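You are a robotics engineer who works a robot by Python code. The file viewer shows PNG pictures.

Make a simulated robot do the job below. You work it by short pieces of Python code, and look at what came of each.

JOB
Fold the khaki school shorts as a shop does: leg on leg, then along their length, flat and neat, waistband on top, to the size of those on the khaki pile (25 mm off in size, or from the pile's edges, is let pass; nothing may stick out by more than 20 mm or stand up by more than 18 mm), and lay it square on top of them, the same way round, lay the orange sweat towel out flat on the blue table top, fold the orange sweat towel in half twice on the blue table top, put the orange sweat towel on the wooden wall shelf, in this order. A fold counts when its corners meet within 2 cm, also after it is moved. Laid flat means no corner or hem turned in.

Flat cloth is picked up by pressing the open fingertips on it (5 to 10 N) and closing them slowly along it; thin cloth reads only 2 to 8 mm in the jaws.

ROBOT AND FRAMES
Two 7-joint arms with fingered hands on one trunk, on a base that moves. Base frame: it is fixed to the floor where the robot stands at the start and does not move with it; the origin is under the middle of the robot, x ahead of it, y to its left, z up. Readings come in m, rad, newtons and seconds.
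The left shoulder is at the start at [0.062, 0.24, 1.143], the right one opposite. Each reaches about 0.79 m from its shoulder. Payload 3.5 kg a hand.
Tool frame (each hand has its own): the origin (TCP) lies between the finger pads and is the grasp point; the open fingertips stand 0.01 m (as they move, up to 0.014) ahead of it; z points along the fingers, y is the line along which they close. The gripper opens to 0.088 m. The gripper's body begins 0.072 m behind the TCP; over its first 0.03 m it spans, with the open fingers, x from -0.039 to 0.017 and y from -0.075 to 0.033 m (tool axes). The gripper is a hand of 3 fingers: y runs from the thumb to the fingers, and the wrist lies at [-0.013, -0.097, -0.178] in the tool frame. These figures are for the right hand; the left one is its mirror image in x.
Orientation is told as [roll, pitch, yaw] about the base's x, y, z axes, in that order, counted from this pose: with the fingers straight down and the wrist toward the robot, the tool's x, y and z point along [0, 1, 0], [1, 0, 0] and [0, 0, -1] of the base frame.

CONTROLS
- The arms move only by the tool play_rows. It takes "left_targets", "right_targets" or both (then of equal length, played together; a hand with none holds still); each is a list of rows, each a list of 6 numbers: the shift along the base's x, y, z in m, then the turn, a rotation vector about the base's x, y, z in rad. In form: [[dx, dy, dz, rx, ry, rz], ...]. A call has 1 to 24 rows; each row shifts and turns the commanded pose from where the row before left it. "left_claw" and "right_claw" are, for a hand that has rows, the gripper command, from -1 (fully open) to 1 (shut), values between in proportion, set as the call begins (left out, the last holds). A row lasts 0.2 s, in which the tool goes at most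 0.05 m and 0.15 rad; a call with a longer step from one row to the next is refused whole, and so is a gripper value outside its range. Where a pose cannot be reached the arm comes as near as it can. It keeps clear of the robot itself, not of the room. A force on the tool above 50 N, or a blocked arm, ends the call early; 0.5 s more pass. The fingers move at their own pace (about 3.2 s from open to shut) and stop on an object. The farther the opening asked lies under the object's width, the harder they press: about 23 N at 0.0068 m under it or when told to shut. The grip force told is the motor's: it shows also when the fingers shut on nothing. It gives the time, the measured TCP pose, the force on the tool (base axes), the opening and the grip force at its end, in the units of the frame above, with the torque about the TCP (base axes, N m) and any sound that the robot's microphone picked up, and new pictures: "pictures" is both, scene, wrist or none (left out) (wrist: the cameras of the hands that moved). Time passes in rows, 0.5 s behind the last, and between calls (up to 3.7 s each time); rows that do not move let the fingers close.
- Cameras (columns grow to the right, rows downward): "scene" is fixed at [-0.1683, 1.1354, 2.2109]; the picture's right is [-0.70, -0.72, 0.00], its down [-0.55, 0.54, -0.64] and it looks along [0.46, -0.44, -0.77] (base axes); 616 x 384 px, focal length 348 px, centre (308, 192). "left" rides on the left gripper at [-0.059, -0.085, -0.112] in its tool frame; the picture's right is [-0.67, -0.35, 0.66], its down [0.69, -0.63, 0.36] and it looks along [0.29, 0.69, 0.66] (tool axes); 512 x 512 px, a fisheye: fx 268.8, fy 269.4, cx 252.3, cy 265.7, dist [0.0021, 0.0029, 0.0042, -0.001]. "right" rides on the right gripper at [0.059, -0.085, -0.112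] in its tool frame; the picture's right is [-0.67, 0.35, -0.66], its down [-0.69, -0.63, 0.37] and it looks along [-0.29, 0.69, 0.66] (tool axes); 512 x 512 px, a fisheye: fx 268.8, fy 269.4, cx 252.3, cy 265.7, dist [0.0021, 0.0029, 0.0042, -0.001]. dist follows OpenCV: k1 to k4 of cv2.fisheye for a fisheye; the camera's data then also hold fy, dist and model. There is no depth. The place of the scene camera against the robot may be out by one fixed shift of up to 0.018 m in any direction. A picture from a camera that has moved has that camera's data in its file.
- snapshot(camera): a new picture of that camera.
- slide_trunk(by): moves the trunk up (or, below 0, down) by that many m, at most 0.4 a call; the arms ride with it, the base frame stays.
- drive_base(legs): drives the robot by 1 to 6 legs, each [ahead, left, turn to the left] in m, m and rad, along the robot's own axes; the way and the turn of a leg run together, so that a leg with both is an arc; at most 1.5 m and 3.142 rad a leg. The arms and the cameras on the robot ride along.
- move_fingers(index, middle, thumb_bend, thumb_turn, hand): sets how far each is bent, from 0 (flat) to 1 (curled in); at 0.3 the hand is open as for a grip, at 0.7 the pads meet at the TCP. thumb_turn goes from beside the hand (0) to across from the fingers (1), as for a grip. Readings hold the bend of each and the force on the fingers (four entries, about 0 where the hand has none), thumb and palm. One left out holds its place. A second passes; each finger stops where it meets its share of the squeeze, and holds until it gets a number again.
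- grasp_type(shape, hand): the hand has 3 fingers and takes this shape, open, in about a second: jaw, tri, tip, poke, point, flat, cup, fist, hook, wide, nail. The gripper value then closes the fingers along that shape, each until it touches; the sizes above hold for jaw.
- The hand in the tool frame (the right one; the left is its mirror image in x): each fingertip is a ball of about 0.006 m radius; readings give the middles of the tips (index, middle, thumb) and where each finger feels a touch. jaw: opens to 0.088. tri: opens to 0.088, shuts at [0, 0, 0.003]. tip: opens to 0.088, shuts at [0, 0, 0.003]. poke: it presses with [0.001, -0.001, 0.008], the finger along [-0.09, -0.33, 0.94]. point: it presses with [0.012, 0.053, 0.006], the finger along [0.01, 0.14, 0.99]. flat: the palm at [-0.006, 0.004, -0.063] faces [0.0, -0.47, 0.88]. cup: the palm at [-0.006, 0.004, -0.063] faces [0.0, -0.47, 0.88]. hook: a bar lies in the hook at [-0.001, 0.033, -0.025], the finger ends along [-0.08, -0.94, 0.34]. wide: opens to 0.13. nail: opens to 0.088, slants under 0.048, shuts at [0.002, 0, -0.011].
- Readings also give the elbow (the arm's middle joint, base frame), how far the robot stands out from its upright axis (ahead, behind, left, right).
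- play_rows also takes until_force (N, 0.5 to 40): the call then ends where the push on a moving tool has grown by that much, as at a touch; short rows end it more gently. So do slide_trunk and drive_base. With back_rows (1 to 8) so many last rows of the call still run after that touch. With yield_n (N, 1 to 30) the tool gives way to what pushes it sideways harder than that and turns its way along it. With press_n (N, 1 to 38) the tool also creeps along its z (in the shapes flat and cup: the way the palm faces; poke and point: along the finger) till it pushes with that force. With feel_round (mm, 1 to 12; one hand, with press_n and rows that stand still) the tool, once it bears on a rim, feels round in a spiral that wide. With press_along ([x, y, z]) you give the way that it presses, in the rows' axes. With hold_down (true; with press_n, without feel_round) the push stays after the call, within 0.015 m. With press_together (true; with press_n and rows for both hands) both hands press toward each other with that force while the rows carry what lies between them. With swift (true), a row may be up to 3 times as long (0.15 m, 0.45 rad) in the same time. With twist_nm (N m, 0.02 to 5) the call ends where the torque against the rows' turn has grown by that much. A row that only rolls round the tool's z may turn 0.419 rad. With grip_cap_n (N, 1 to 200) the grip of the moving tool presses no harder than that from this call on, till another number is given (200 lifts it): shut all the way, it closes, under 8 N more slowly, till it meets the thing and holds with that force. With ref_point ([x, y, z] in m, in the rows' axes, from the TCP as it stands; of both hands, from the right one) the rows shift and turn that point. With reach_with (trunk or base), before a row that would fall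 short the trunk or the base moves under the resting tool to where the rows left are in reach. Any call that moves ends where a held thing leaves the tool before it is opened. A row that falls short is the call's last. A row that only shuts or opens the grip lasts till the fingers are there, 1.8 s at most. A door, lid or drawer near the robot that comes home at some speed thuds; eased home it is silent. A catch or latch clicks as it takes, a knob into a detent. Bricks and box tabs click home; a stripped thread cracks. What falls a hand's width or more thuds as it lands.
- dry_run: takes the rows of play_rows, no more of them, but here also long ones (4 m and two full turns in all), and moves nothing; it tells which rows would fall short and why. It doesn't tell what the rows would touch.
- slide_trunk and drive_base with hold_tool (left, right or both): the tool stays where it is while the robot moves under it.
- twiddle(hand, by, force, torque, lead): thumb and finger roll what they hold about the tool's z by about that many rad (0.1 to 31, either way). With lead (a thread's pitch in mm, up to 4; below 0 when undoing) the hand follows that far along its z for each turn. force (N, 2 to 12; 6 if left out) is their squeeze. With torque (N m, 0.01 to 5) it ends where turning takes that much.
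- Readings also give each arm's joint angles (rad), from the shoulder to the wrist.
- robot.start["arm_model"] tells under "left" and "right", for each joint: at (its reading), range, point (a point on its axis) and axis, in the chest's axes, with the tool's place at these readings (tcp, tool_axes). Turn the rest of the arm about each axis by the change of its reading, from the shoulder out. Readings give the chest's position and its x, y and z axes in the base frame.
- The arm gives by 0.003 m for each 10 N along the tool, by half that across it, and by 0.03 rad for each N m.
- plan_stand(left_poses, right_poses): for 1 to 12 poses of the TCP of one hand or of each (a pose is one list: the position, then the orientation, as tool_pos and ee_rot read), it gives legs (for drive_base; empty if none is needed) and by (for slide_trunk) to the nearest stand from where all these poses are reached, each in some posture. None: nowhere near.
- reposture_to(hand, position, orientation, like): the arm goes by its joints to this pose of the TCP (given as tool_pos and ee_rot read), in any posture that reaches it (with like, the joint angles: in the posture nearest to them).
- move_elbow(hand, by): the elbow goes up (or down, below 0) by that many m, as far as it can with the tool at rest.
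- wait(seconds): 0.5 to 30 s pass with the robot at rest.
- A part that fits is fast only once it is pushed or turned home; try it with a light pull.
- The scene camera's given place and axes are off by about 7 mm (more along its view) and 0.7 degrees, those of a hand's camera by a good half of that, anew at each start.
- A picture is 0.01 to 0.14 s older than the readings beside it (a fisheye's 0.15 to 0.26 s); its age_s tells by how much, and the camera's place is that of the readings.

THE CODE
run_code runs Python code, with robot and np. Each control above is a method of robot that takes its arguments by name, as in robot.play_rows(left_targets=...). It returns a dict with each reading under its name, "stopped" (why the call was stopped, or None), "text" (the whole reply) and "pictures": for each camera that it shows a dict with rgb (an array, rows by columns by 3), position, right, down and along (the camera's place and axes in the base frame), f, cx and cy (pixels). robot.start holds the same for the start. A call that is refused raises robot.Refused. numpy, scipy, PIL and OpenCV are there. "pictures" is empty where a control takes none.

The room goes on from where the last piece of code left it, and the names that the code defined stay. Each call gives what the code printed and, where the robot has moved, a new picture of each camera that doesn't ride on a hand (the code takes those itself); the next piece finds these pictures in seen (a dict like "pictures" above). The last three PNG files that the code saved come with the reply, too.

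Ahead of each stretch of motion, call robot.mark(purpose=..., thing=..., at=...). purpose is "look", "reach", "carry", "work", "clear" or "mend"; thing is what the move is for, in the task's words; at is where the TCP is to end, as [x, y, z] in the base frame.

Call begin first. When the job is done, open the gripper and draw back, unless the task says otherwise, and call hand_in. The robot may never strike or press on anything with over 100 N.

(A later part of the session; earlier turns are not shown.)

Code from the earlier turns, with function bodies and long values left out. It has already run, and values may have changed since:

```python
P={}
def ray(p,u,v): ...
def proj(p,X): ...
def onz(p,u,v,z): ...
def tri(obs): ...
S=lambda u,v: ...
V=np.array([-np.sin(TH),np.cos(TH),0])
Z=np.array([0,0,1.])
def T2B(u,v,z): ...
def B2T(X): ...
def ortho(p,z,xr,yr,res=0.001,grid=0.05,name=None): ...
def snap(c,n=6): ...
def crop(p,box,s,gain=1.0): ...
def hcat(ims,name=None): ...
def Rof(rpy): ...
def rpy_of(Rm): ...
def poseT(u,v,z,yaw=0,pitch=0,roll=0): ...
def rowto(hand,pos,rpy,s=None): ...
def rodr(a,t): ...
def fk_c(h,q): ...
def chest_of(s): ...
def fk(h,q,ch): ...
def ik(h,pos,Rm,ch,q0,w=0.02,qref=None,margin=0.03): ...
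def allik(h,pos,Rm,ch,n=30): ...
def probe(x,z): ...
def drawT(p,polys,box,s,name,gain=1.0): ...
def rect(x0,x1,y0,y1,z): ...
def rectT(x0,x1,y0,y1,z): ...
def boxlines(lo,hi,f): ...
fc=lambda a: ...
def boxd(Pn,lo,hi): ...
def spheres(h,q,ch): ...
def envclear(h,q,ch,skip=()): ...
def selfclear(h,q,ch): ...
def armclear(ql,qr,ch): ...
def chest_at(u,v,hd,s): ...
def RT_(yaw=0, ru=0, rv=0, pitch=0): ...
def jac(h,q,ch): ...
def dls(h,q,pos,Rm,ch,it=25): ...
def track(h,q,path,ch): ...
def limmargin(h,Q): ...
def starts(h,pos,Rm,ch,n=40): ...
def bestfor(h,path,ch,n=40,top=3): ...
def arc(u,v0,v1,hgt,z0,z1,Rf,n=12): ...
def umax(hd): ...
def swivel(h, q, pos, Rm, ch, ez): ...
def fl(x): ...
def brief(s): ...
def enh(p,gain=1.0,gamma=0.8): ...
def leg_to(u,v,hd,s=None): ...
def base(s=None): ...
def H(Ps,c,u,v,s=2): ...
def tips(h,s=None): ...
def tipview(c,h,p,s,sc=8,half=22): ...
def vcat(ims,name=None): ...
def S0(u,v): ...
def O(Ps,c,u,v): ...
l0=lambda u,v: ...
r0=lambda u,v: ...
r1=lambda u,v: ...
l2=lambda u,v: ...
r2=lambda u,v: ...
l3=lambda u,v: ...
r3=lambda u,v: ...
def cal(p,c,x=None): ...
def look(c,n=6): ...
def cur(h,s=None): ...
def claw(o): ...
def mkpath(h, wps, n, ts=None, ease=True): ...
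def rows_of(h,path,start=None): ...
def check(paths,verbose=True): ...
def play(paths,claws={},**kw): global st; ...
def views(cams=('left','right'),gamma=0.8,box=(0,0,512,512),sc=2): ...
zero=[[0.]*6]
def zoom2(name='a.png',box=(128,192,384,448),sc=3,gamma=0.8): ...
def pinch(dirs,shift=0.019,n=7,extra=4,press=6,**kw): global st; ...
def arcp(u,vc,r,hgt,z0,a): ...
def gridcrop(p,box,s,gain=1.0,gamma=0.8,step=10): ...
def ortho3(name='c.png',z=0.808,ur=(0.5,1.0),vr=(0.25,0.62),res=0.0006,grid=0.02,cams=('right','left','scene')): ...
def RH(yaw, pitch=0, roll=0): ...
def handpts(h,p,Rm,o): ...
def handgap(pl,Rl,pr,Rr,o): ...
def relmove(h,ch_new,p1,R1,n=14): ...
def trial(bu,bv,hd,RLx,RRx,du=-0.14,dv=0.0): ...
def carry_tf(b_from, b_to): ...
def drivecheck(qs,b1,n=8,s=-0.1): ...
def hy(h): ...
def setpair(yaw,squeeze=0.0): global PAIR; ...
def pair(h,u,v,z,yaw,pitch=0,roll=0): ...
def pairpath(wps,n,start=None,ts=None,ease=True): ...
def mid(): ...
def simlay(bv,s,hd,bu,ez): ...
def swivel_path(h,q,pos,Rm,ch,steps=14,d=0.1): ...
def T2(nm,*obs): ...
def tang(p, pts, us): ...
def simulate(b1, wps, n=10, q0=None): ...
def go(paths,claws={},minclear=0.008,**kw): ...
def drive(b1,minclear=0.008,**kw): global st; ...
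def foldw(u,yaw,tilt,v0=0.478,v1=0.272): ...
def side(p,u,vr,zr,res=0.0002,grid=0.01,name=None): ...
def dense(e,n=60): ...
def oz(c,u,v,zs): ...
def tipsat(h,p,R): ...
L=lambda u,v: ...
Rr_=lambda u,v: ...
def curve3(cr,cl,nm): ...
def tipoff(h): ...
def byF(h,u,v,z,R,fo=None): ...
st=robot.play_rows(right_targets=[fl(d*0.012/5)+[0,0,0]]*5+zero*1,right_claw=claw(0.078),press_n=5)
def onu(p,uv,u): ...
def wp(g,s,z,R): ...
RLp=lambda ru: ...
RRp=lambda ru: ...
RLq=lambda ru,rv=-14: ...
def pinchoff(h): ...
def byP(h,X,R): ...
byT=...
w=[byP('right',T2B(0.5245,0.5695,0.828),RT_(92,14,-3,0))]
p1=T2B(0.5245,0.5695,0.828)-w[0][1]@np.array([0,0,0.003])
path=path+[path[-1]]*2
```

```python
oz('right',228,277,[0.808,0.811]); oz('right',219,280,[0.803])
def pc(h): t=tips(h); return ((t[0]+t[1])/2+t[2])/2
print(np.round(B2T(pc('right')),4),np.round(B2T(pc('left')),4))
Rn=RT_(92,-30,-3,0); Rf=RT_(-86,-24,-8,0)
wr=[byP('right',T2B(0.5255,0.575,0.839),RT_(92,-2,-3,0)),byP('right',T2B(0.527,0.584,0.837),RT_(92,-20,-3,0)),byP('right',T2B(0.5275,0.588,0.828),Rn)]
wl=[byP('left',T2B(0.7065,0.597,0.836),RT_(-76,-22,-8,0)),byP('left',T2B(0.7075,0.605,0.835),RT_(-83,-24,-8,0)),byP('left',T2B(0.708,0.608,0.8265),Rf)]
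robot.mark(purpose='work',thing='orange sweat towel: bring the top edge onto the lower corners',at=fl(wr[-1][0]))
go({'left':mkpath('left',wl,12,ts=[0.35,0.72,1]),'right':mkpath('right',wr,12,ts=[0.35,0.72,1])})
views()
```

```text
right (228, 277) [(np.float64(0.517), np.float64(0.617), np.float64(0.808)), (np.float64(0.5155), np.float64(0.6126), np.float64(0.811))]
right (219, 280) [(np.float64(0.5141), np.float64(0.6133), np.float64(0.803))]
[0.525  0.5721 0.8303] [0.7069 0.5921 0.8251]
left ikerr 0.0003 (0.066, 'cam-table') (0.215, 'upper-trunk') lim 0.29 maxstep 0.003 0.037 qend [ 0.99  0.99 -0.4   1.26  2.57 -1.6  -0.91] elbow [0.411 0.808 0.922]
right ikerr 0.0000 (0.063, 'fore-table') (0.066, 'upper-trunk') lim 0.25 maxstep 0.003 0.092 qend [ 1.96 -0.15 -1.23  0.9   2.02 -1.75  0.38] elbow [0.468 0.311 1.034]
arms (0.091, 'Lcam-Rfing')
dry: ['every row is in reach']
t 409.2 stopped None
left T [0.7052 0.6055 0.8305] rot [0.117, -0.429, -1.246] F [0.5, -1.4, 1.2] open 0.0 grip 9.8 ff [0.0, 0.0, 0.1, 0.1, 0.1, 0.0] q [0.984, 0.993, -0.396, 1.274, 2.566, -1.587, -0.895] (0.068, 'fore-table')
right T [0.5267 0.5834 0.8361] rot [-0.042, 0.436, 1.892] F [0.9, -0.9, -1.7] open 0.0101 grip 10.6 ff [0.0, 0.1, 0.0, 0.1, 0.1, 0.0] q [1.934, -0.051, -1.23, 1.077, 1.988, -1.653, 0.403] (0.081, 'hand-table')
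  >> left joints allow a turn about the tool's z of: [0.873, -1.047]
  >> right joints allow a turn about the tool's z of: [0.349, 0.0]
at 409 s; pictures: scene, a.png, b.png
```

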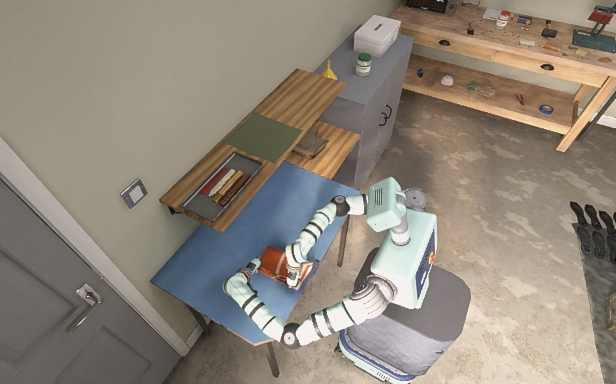

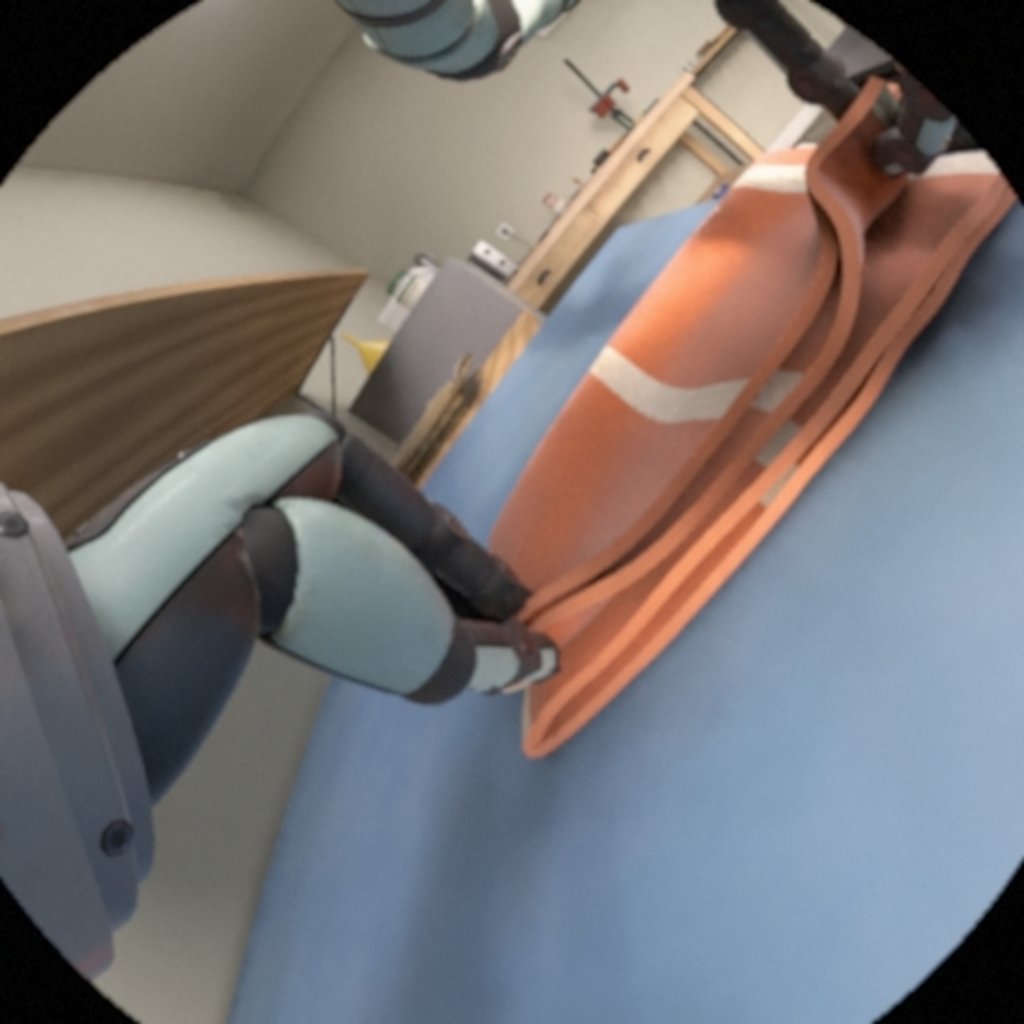

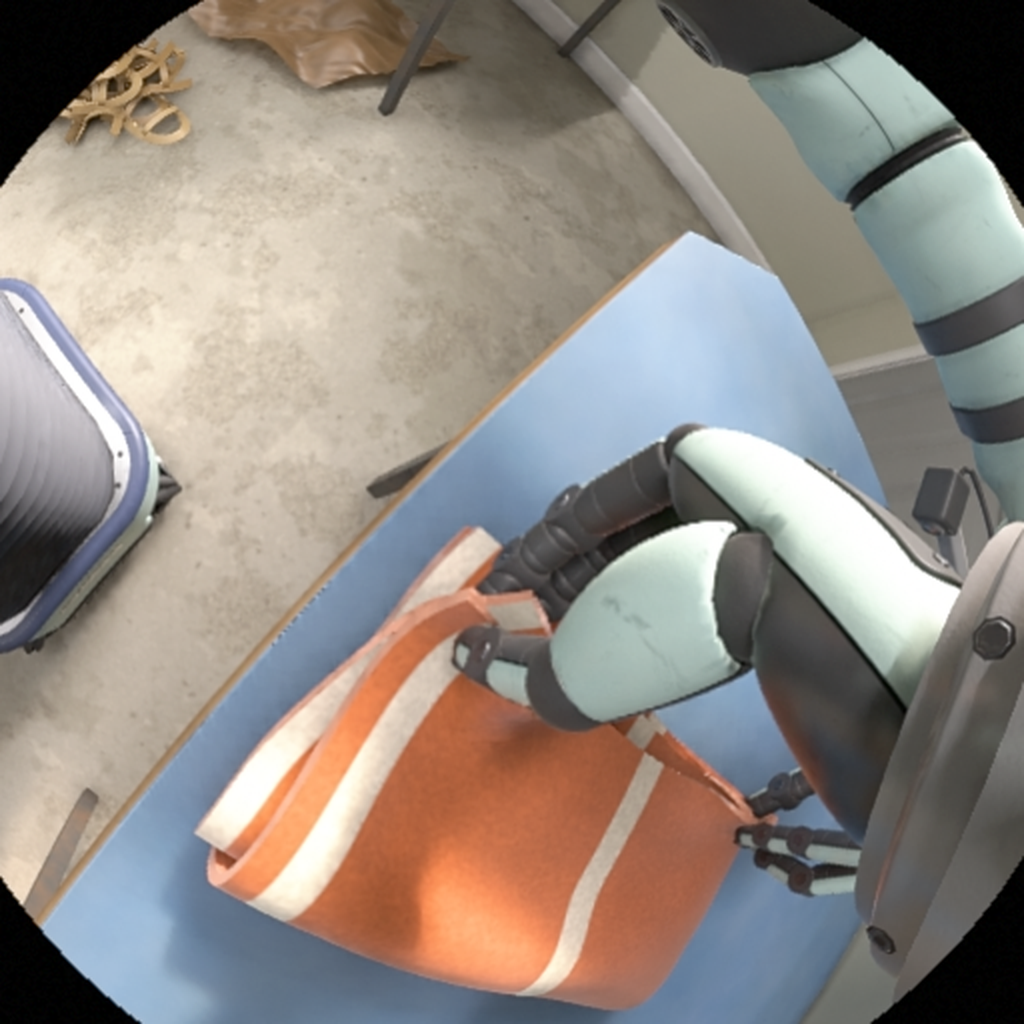

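```python
print([l for l in st['text'].split('\n')][:6])
P['left']=look('left',10); P['right']=look('right',10)
gridcrop(P['right'],(180,245,320,365),7).save('a.png')
gridcrop(P['left'],(395,20,512,140),7).save('b.png')
ortho3('c.png',0.812,(0.48,0.80),(0.43,0.69),0.0005,0.02)
print(np.round(B2T(pc('right')),4),np.round(B2T(pc('left')),4))
oz('right',240,263,[0.808,0.811]); oz('right',233,264,[0.803]); oz('left',266,377,[0.806,0.81])
T2('L4 mid stripe a',H(P,'left',748,378),H(P,'right',645,752)); T2('L4 mid stripe b',H(P,'left',724,416),H(P,'right',662,766))
```

```text
['t: 409.2', 'left_tool_pos: [0.4919, 0.7887, 0.8305]', 'left_ee_rot: [0.117, -0.429, -1.246]', 'left_contact_force: [0.5, -1.4, 1.2]', 'left_ft_torque: [0.31, -0.19, -0.1]', 'left_opening: 0.0']
[0.5275 0.584  0.8339] [0.708  0.6077 0.826 ]
right (240, 263) [(np.float64(0.5136), np.float64(0.6129), np.float64(0.808)), (np.float64(0.5127), np.float64(0.6118), np.float64(0.811))]
right (233, 264) [(np.float64(0.512), np.float64(0.6106), np.float64(0.803))]
left (266, 377) [(np.float64(0.7321), np.float64(0.6219), np.float64(0.806)), (np.float64(0.7273), np.float64(0.6269), np.float64(0.81))]
L4 mid stripe a [0.616 0.595 0.823] [0.0003 0.0003]
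L4 mid stripe b [0.628 0.596 0.823] [0.0005 0.0005]
at 409 s; pictures: a.png, b.png, c.png
```

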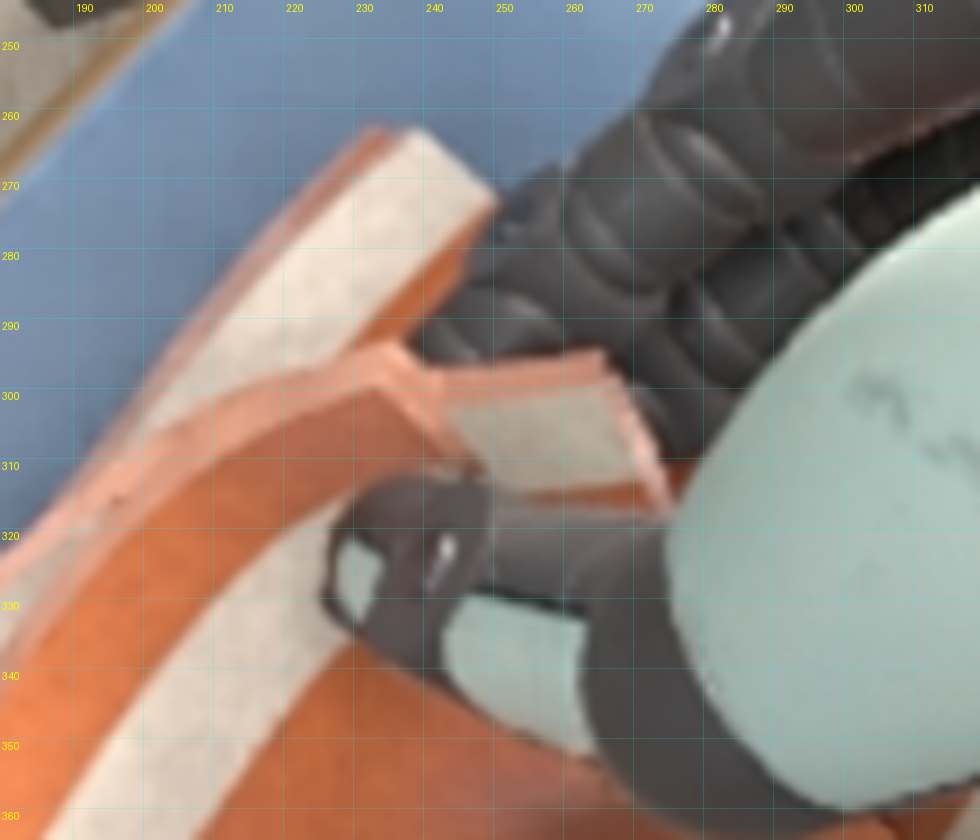

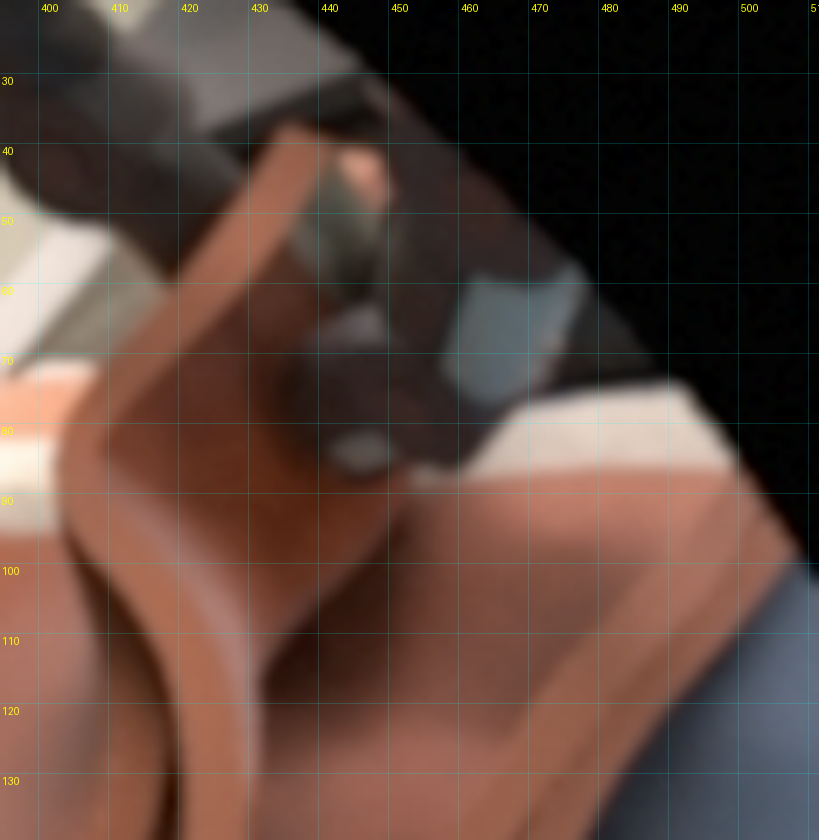

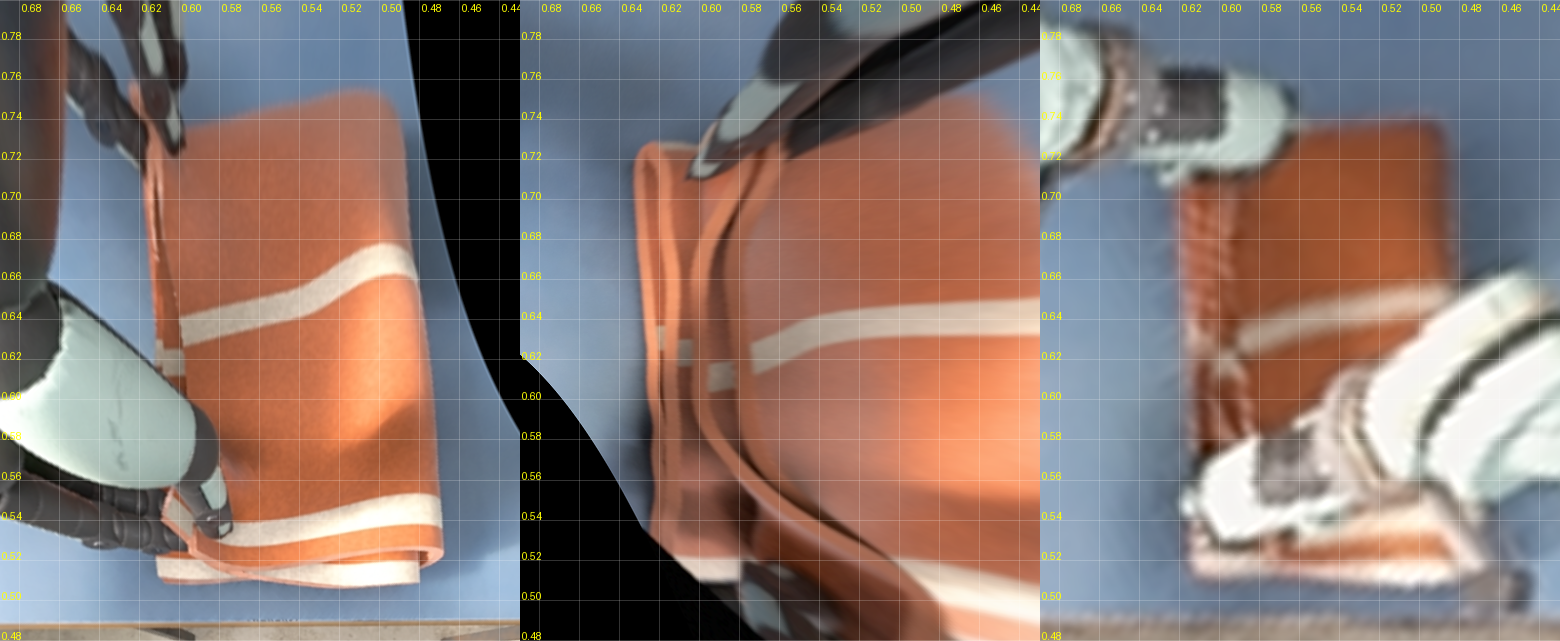

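```python
T2('L3 corner',L(437,39),Rr_(266,297))
pl,Rl=cur('left'); pr,Rr=cur('right')
pathL=[(pl+0.001*Z,Rl)]*4+mkpath('left',[(pl+0.014*V+0.004*Z,RT_(-86,-20,-8,0)),(pl+0.034*V+0.02*Z,RT_(-86,-12,-8,0))],8)
pathR=[(pr-0.001*Z,Rr)]*4+mkpath('right',[(pr+0.016*V+0.001*Z,RT_(92,-15,-3,0)),(pr+0.038*V+0.016*Z,RT_(94,-3,-3,0))],8)
robot.mark(purpose='clear',thing='orange sweat towel',at=fl(pathR[-1][0]))
go({'left':pathL,'right':pathR},claws={'left':0.022,'right':0.030})
views()
```

```text
L3 corner [0.524 0.596 0.848] [0.0003 0.0003]
left ikerr 0.0003 (0.066, 'cam-table') (0.215, 'upper-trunk') lim 0.29 maxstep 0.006 0.035 qend [ 1.06  1.1  -0.46  1.32  2.48 -1.64 -0.79] elbow [0.411 0.823 0.956]
right ikerr 0.0002 (0.077, 'hand-table') (0.083, 'upper-trunk') lim 0.34 maxstep 0.007 0.063 qend [ 1.78  0.03 -1.11  1.25  1.74 -1.32  0.25] elbow [0.499 0.252 1.002]
arms (0.096, 'Lcam-Rfing')
dry: ['every row is in reach']
t 412.0 stopped None
left T [0.7055 0.6396 0.8508] rot [0.134, -0.215, -1.234] F [0.6, 1.3, -0.4] open 0.0241 grip 0.0 ff [0.0, 0.0, 0.0, 0.0, 0.0, 0.0] q [1.063, 1.105, -0.456, 1.33, 2.48, -1.642, -0.78] (0.1, 'hand-table')
right T [0.5273 0.6215 0.8522] rot [-0.051, 0.061, 1.941] F [1.1, -0.7, -0.3] open 0.031 grip 0.1 ff [0.1, 0.1, 0.0, 0.0, 0.0, 0.0] q [1.831, 0.056, -1.168, 1.26, 1.782, -1.264, 0.251] (0.104, 'hand-table')
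  >> left joints allow a turn about the tool's z of: [0.873, -2.793]
  >> right joints allow a turn about the tool's z of: [0.873, -0.524]
at 412 s; pictures: scene, a.png, b.png
```

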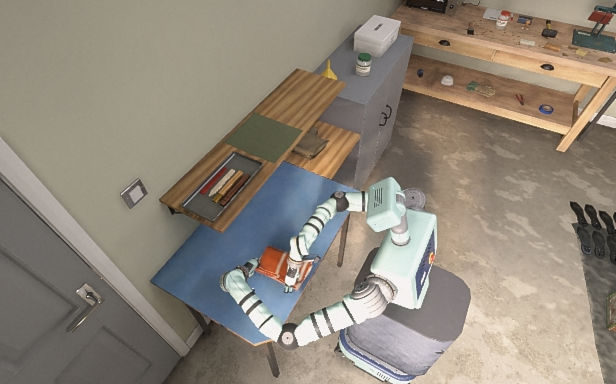

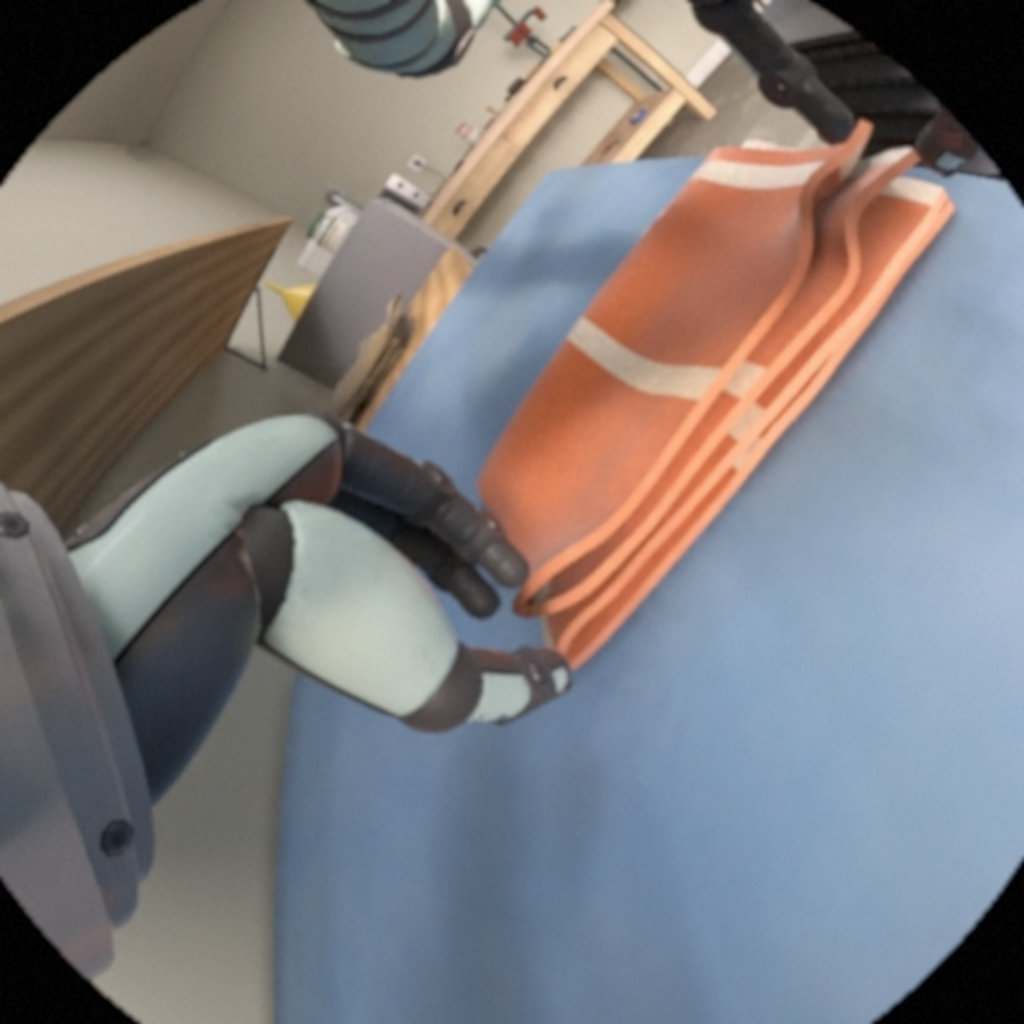

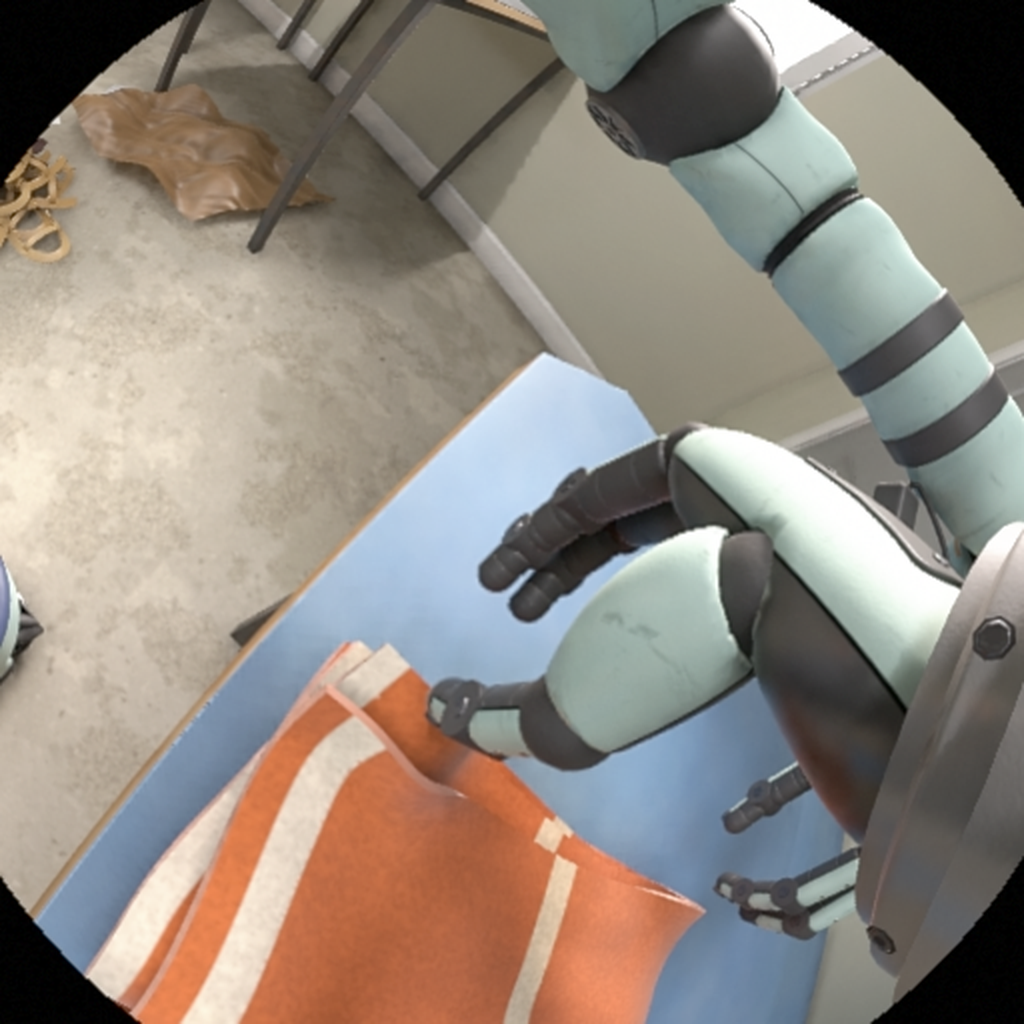

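```python
P['left']=look('left',10); P['right']=look('right',10)
hcat([gridcrop(P['left'],(385,45,490,150),8),gridcrop(P['right'],(130,305,245,415),7)],'a.png')
hcat([gridcrop(P['left'],(240,260,330,345),8),gridcrop(P['right'],(300,420,370,490),9)],'b.png')
```

```text
at 412 s; pictures: a.png, b.png
```

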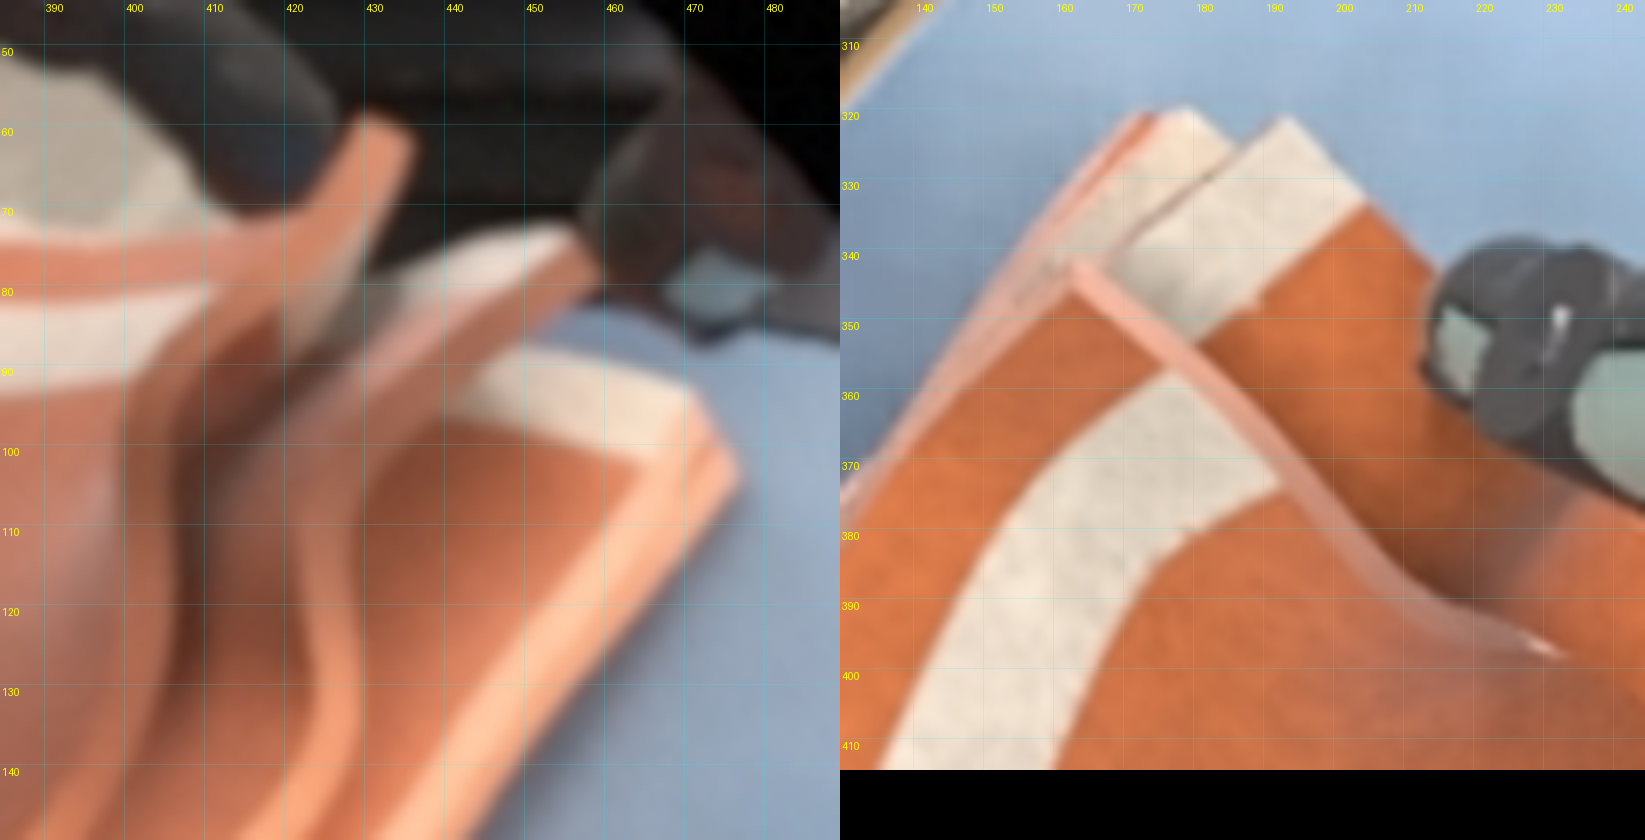

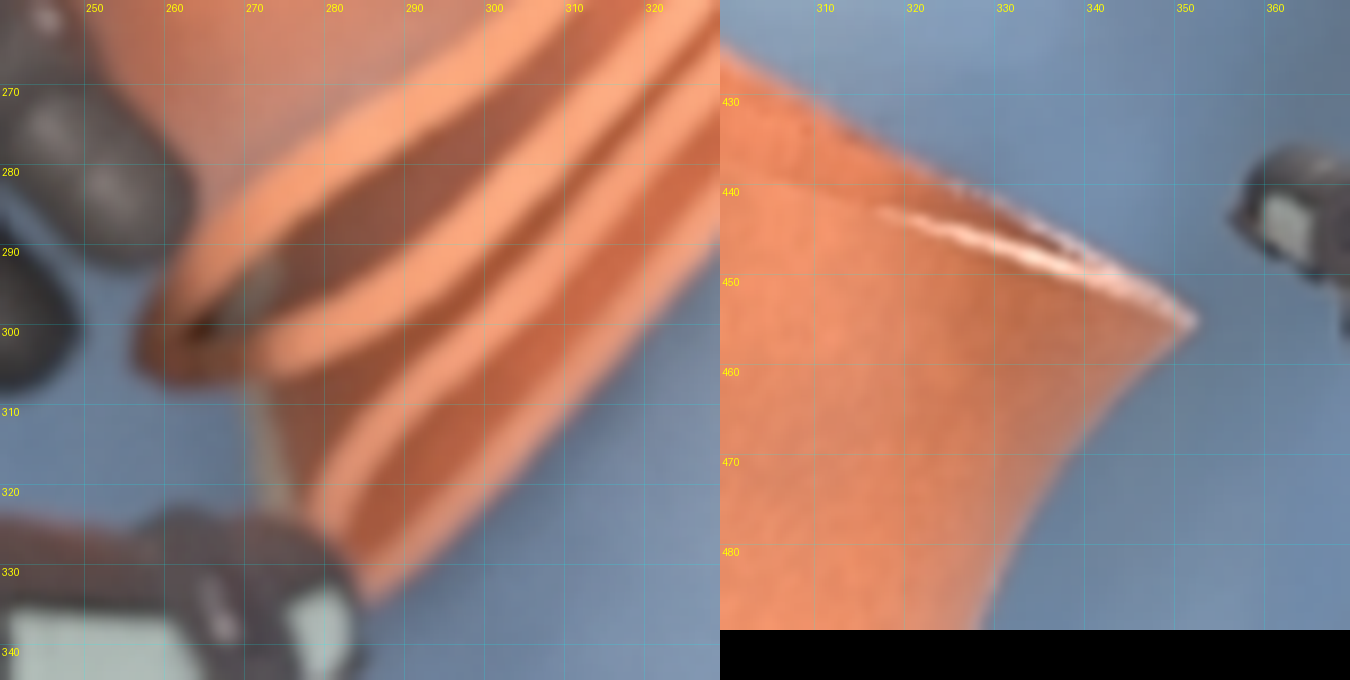

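```python
T2('L4 corner',L(433,61),Rr_(164,343)); T2('L4 stripe a',L(412,80),Rr_(177,357)); T2('L4 stripe b',L(402,91),Rr_(192.5,374))
T2('L3 corner',L(456,74),Rr_(194,321)); T2('L2 corner',L(471,94),Rr_(179,320)); T2('L1 corner',L(475,102),Rr_(172,321))
T2('far top',L(257,304),Rr_(352,455)); oz('left',280,334,[0.806,0.81])
T2('L4 mid stripe a',H(P,'left',722,369),H(P,'right',556,855)); T2('L4 mid stripe b',H(P,'left',698,401),H(P,'right',577,866))
T2('L3 mid stripe a',H(P,'left',766,369),H(P,'right',545,820)); T2('L3 mid stripe b',H(P,'left',742,399),H(P,'right',562,836))
for h in ('left','right'): print(np.round([B2T(t) for t in tips(h)],4))
```

```text
L4 corner [0.507 0.586 0.835] [0. 0.]
L4 stripe a [0.523 0.583 0.833] [0.0065 0.0065]
L4 stripe b [0.536 0.582 0.833] [0.0062 0.0062]
L3 corner [0.514 0.61  0.83 ] [0.0001 0.0001]
L2 corner [0.512 0.612 0.812] [0.0002 0.0002]
L1 corner [0.511 0.611 0.804] [0.0003 0.0003]
far top [0.72  0.612 0.835] [0.0007 0.0007]
left (280, 334) [(np.float64(0.7324), np.float64(0.6184), np.float64(0.806)), (np.float64(0.7292), np.float64(0.6223), np.float64(0.81))]
L4 mid stripe a [0.616 0.596 0.824] [0.0005 0.0005]
L4 mid stripe b [0.629 0.597 0.824] [0.0006 0.0006]
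L3 mid stripe a [0.607 0.606 0.819] [0. 0.]
L3 mid stripe b [0.62  0.606 0.818] [0.0001 0.0001]
[[0.7013 0.6217 0.8506]
 [0.715  0.6225 0.8532]
 [0.7049 0.657  0.8445]]
[[0.5212 0.642  0.8473]
 [0.5359 0.6434 0.8484]
 [0.5286 0.5998 0.8513]]
at 412 s; pictures: none, as the robot has not moved
```

```python
Rn=RT_(91,0,-2,0); Rf=RT_(-87,0,-5,0)
fL=tipoff('left')[0]
wr=[byT('right',T2B(0.525,0.575,0.849),RT_(92,-1,-2,0),0.026),byT('right',T2B(0.523,0.563,0.841),Rn,0.024),byT('right',T2B(0.523,0.5625,0.8285),Rn,0.024)]
wl=[byF('left',0.710,0.606,0.850,RT_(-86,-4,-6,0),fL),byF('left',0.711,0.604,0.838,Rf,fL),byF('left',0.712,0.609,0.819,Rf,fL)]
robot.mark(purpose='reach',thing='orange sweat towel: outer top corner; far corner flat',at=fl(wr[-1][0]))
go({'left':mkpath('left',wl,10,ts=[0.33,0.58,1]),'right':mkpath('right',wr,10,ts=[0.42,0.7,1])},claws={'right':0.024})
for h in ('left','right'): print(np.round([B2T(t) for t in tips(h)],4))
P['left']=look('left',10); P['right']=look('right',10)
crop(enh(P['left'],1,0.8),(0,0,512,512),2).save('a.png')
gridcrop(P['right'],(180,245,320,365),7).save('b.png')
gridcrop(P['left'],(400,0,512,130),7).save('c.png')
```

```text
left ikerr 0.0003 (0.07, 'hand-table') (0.218, 'upper-trunk') lim 0.40 maxstep 0.006 0.047 qend [ 1.15  1.06 -0.6   1.34  2.3  -1.65 -0.66] elbow [0.429 0.809 0.96 ]
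right ikerr 0.0003 (0.08, 'hand-table') (0.101, 'upper-trunk') lim 0.47 maxstep 0.008 0.016 qend [ 1.72  0.21 -1.2   1.5   1.66 -1.18  0.35] elbow [0.516 0.198 0.992]
arms (0.096, 'Lcam-Rfing')
dry: ['every row is in reach']
t 414.3 stopped None
left T [0.7085 0.6257 0.8231] rot [0.087, -0.004, -1.213] F [0.0, -0.1, 3.9] open 0.022 grip 0.2 ff [0.1, 0.0, 0.0, 0.0, 0.0, 0.1] q [1.152, 1.068, -0.595, 1.358, 2.299, -1.653, -0.641] (0.074, 'hand-table')
right T [0.5223 0.5812 0.8317] rot [-0.028, -0.004, 1.894] F [-0.8, 1.1, 0.6] open 0.0229 grip 0.0 ff [0.0, 0.1, 0.1, 0.0, 0.0, 0.0] q [1.714, 0.209, -1.194, 1.508, 1.662, -1.185, 0.358] (0.084, 'hand-table')
  >> left joints allow a turn about the tool's z of: [1.047, -2.618]
  >> right joints allow a turn about the tool's z of: [1.396, -1.047]
[[0.7055 0.607  0.8184]
 [0.7183 0.6087 0.8214]
 [0.7074 0.6439 0.8206]]
[[0.5174 0.5992 0.8276]
 [0.5314 0.5993 0.829 ]
 [0.5219 0.5621 0.8284]]
at 414 s; pictures: scene, a.png, b.png, c.png
```

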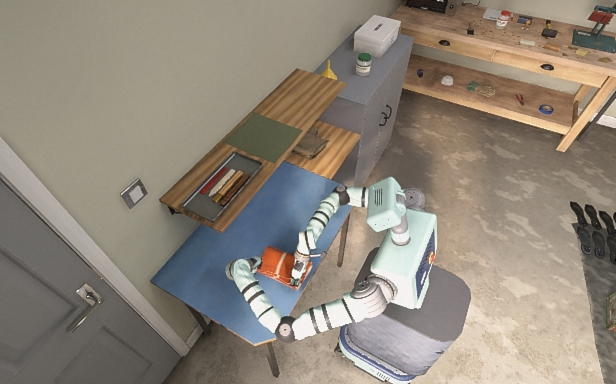

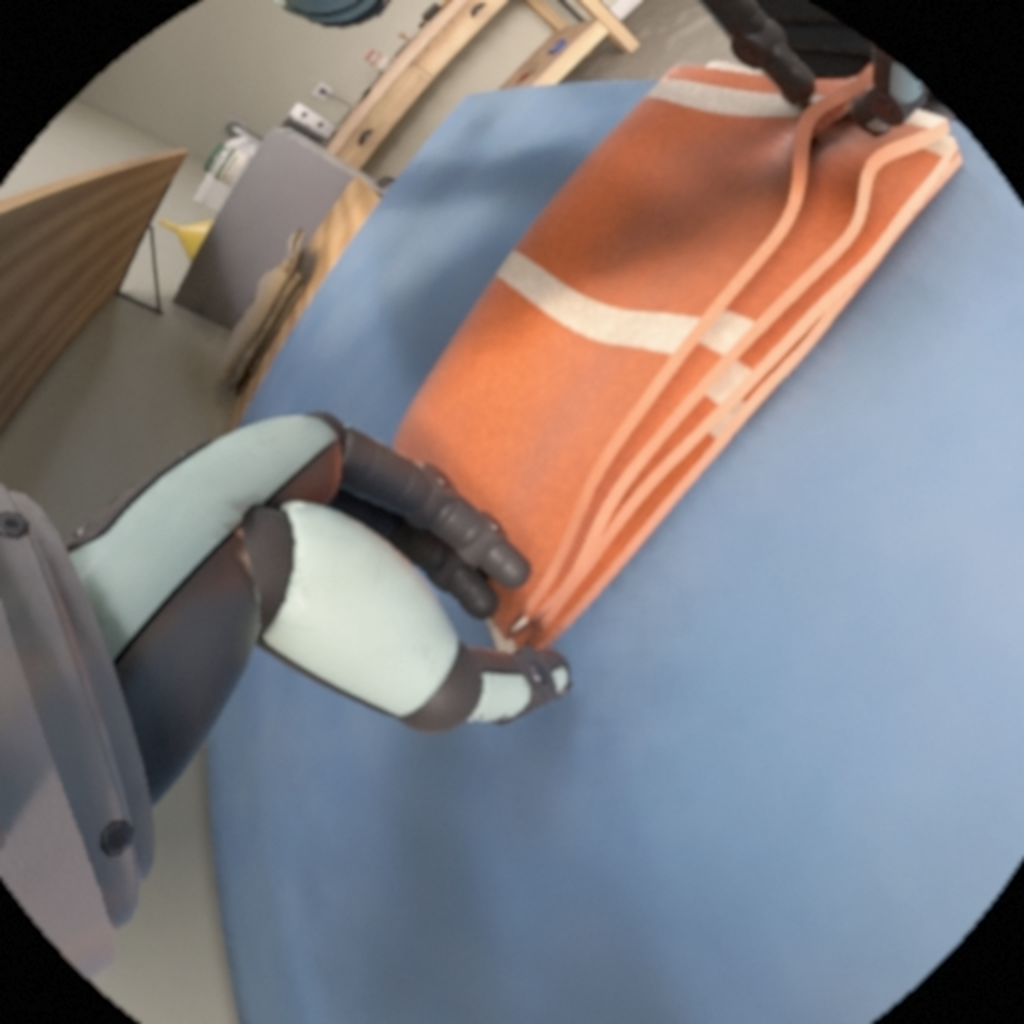

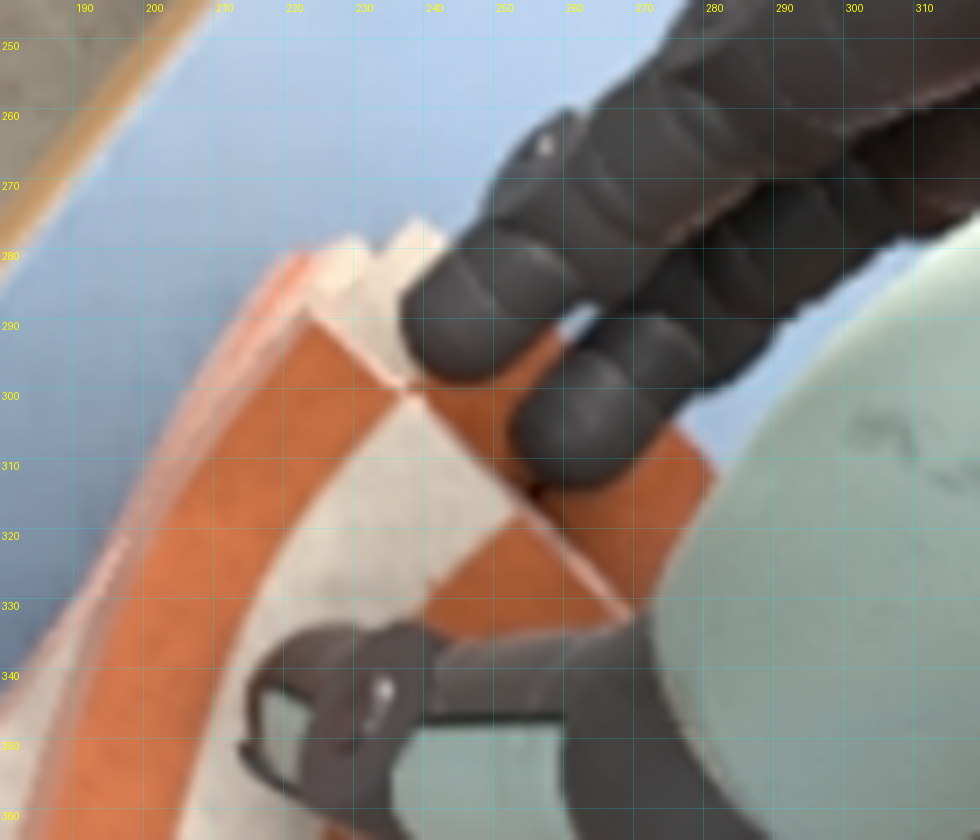

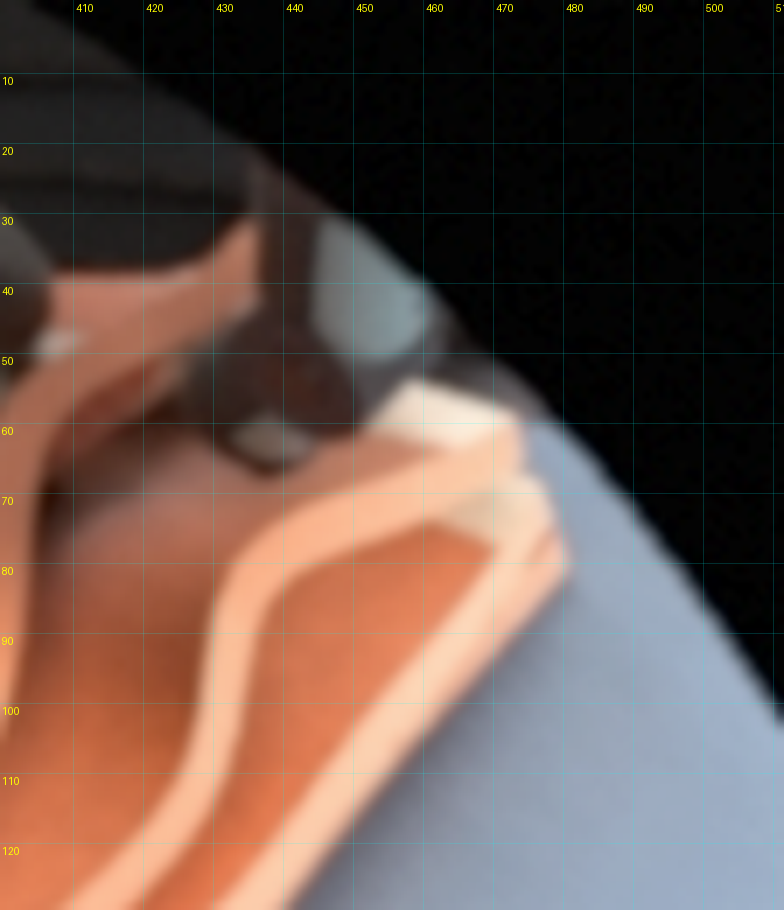

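```python
st=robot.play_rows(right_targets=[fl(-0.001*V)+[0,0,0]]*4+zero*4,right_claw=1.0,grip_cap_n=10); brief(st)
print(np.round([B2T(t) for t in tips('right')],4))
P['left']=look('left',10); P['right']=look('right',10)
gridcrop(P['right'],(180,245,320,365),7).save('b.png')
gridcrop(P['left'],(380,0,492,130),7).save('c.png')
```

```text
t 416.2 stopped None
left T [0.7084 0.6261 0.823 ] rot [0.087, -0.004, -1.213] F [-0.3, 0.5, 3.8] open 0.0215 grip 0.0 ff [0.1, 0.1, 0.0, 0.1, 0.0, 0.0] q [1.152, 1.068, -0.595, 1.36, 2.299, -1.653, -0.641] (0.074, 'hand-table')
right T [0.522  0.5774 0.832 ] rot [-0.028, -0.002, 1.894] F [0.3, 0.6, 0.1] open 0.0 grip 10.0 ff [0.0, 0.0, 0.1, 0.0, 0.0, 0.0] q [1.71, 0.222, -1.194, 1.525, 1.66, -1.187, 0.363] (0.083, 'hand-table')
  >> left_mean force: [-0.18, 0.18, 3.51]
  >> right_mean force: [0.3, 0.62, 0.07]
  >> right joints allow a turn about the tool's z of: [1.396, -1.047]
[[0.5194 0.5798 0.8287]
 [0.5321 0.5805 0.8281]
 [0.5242 0.5697 0.8288]]
at 416 s; pictures: scene, b.png, c.png
```

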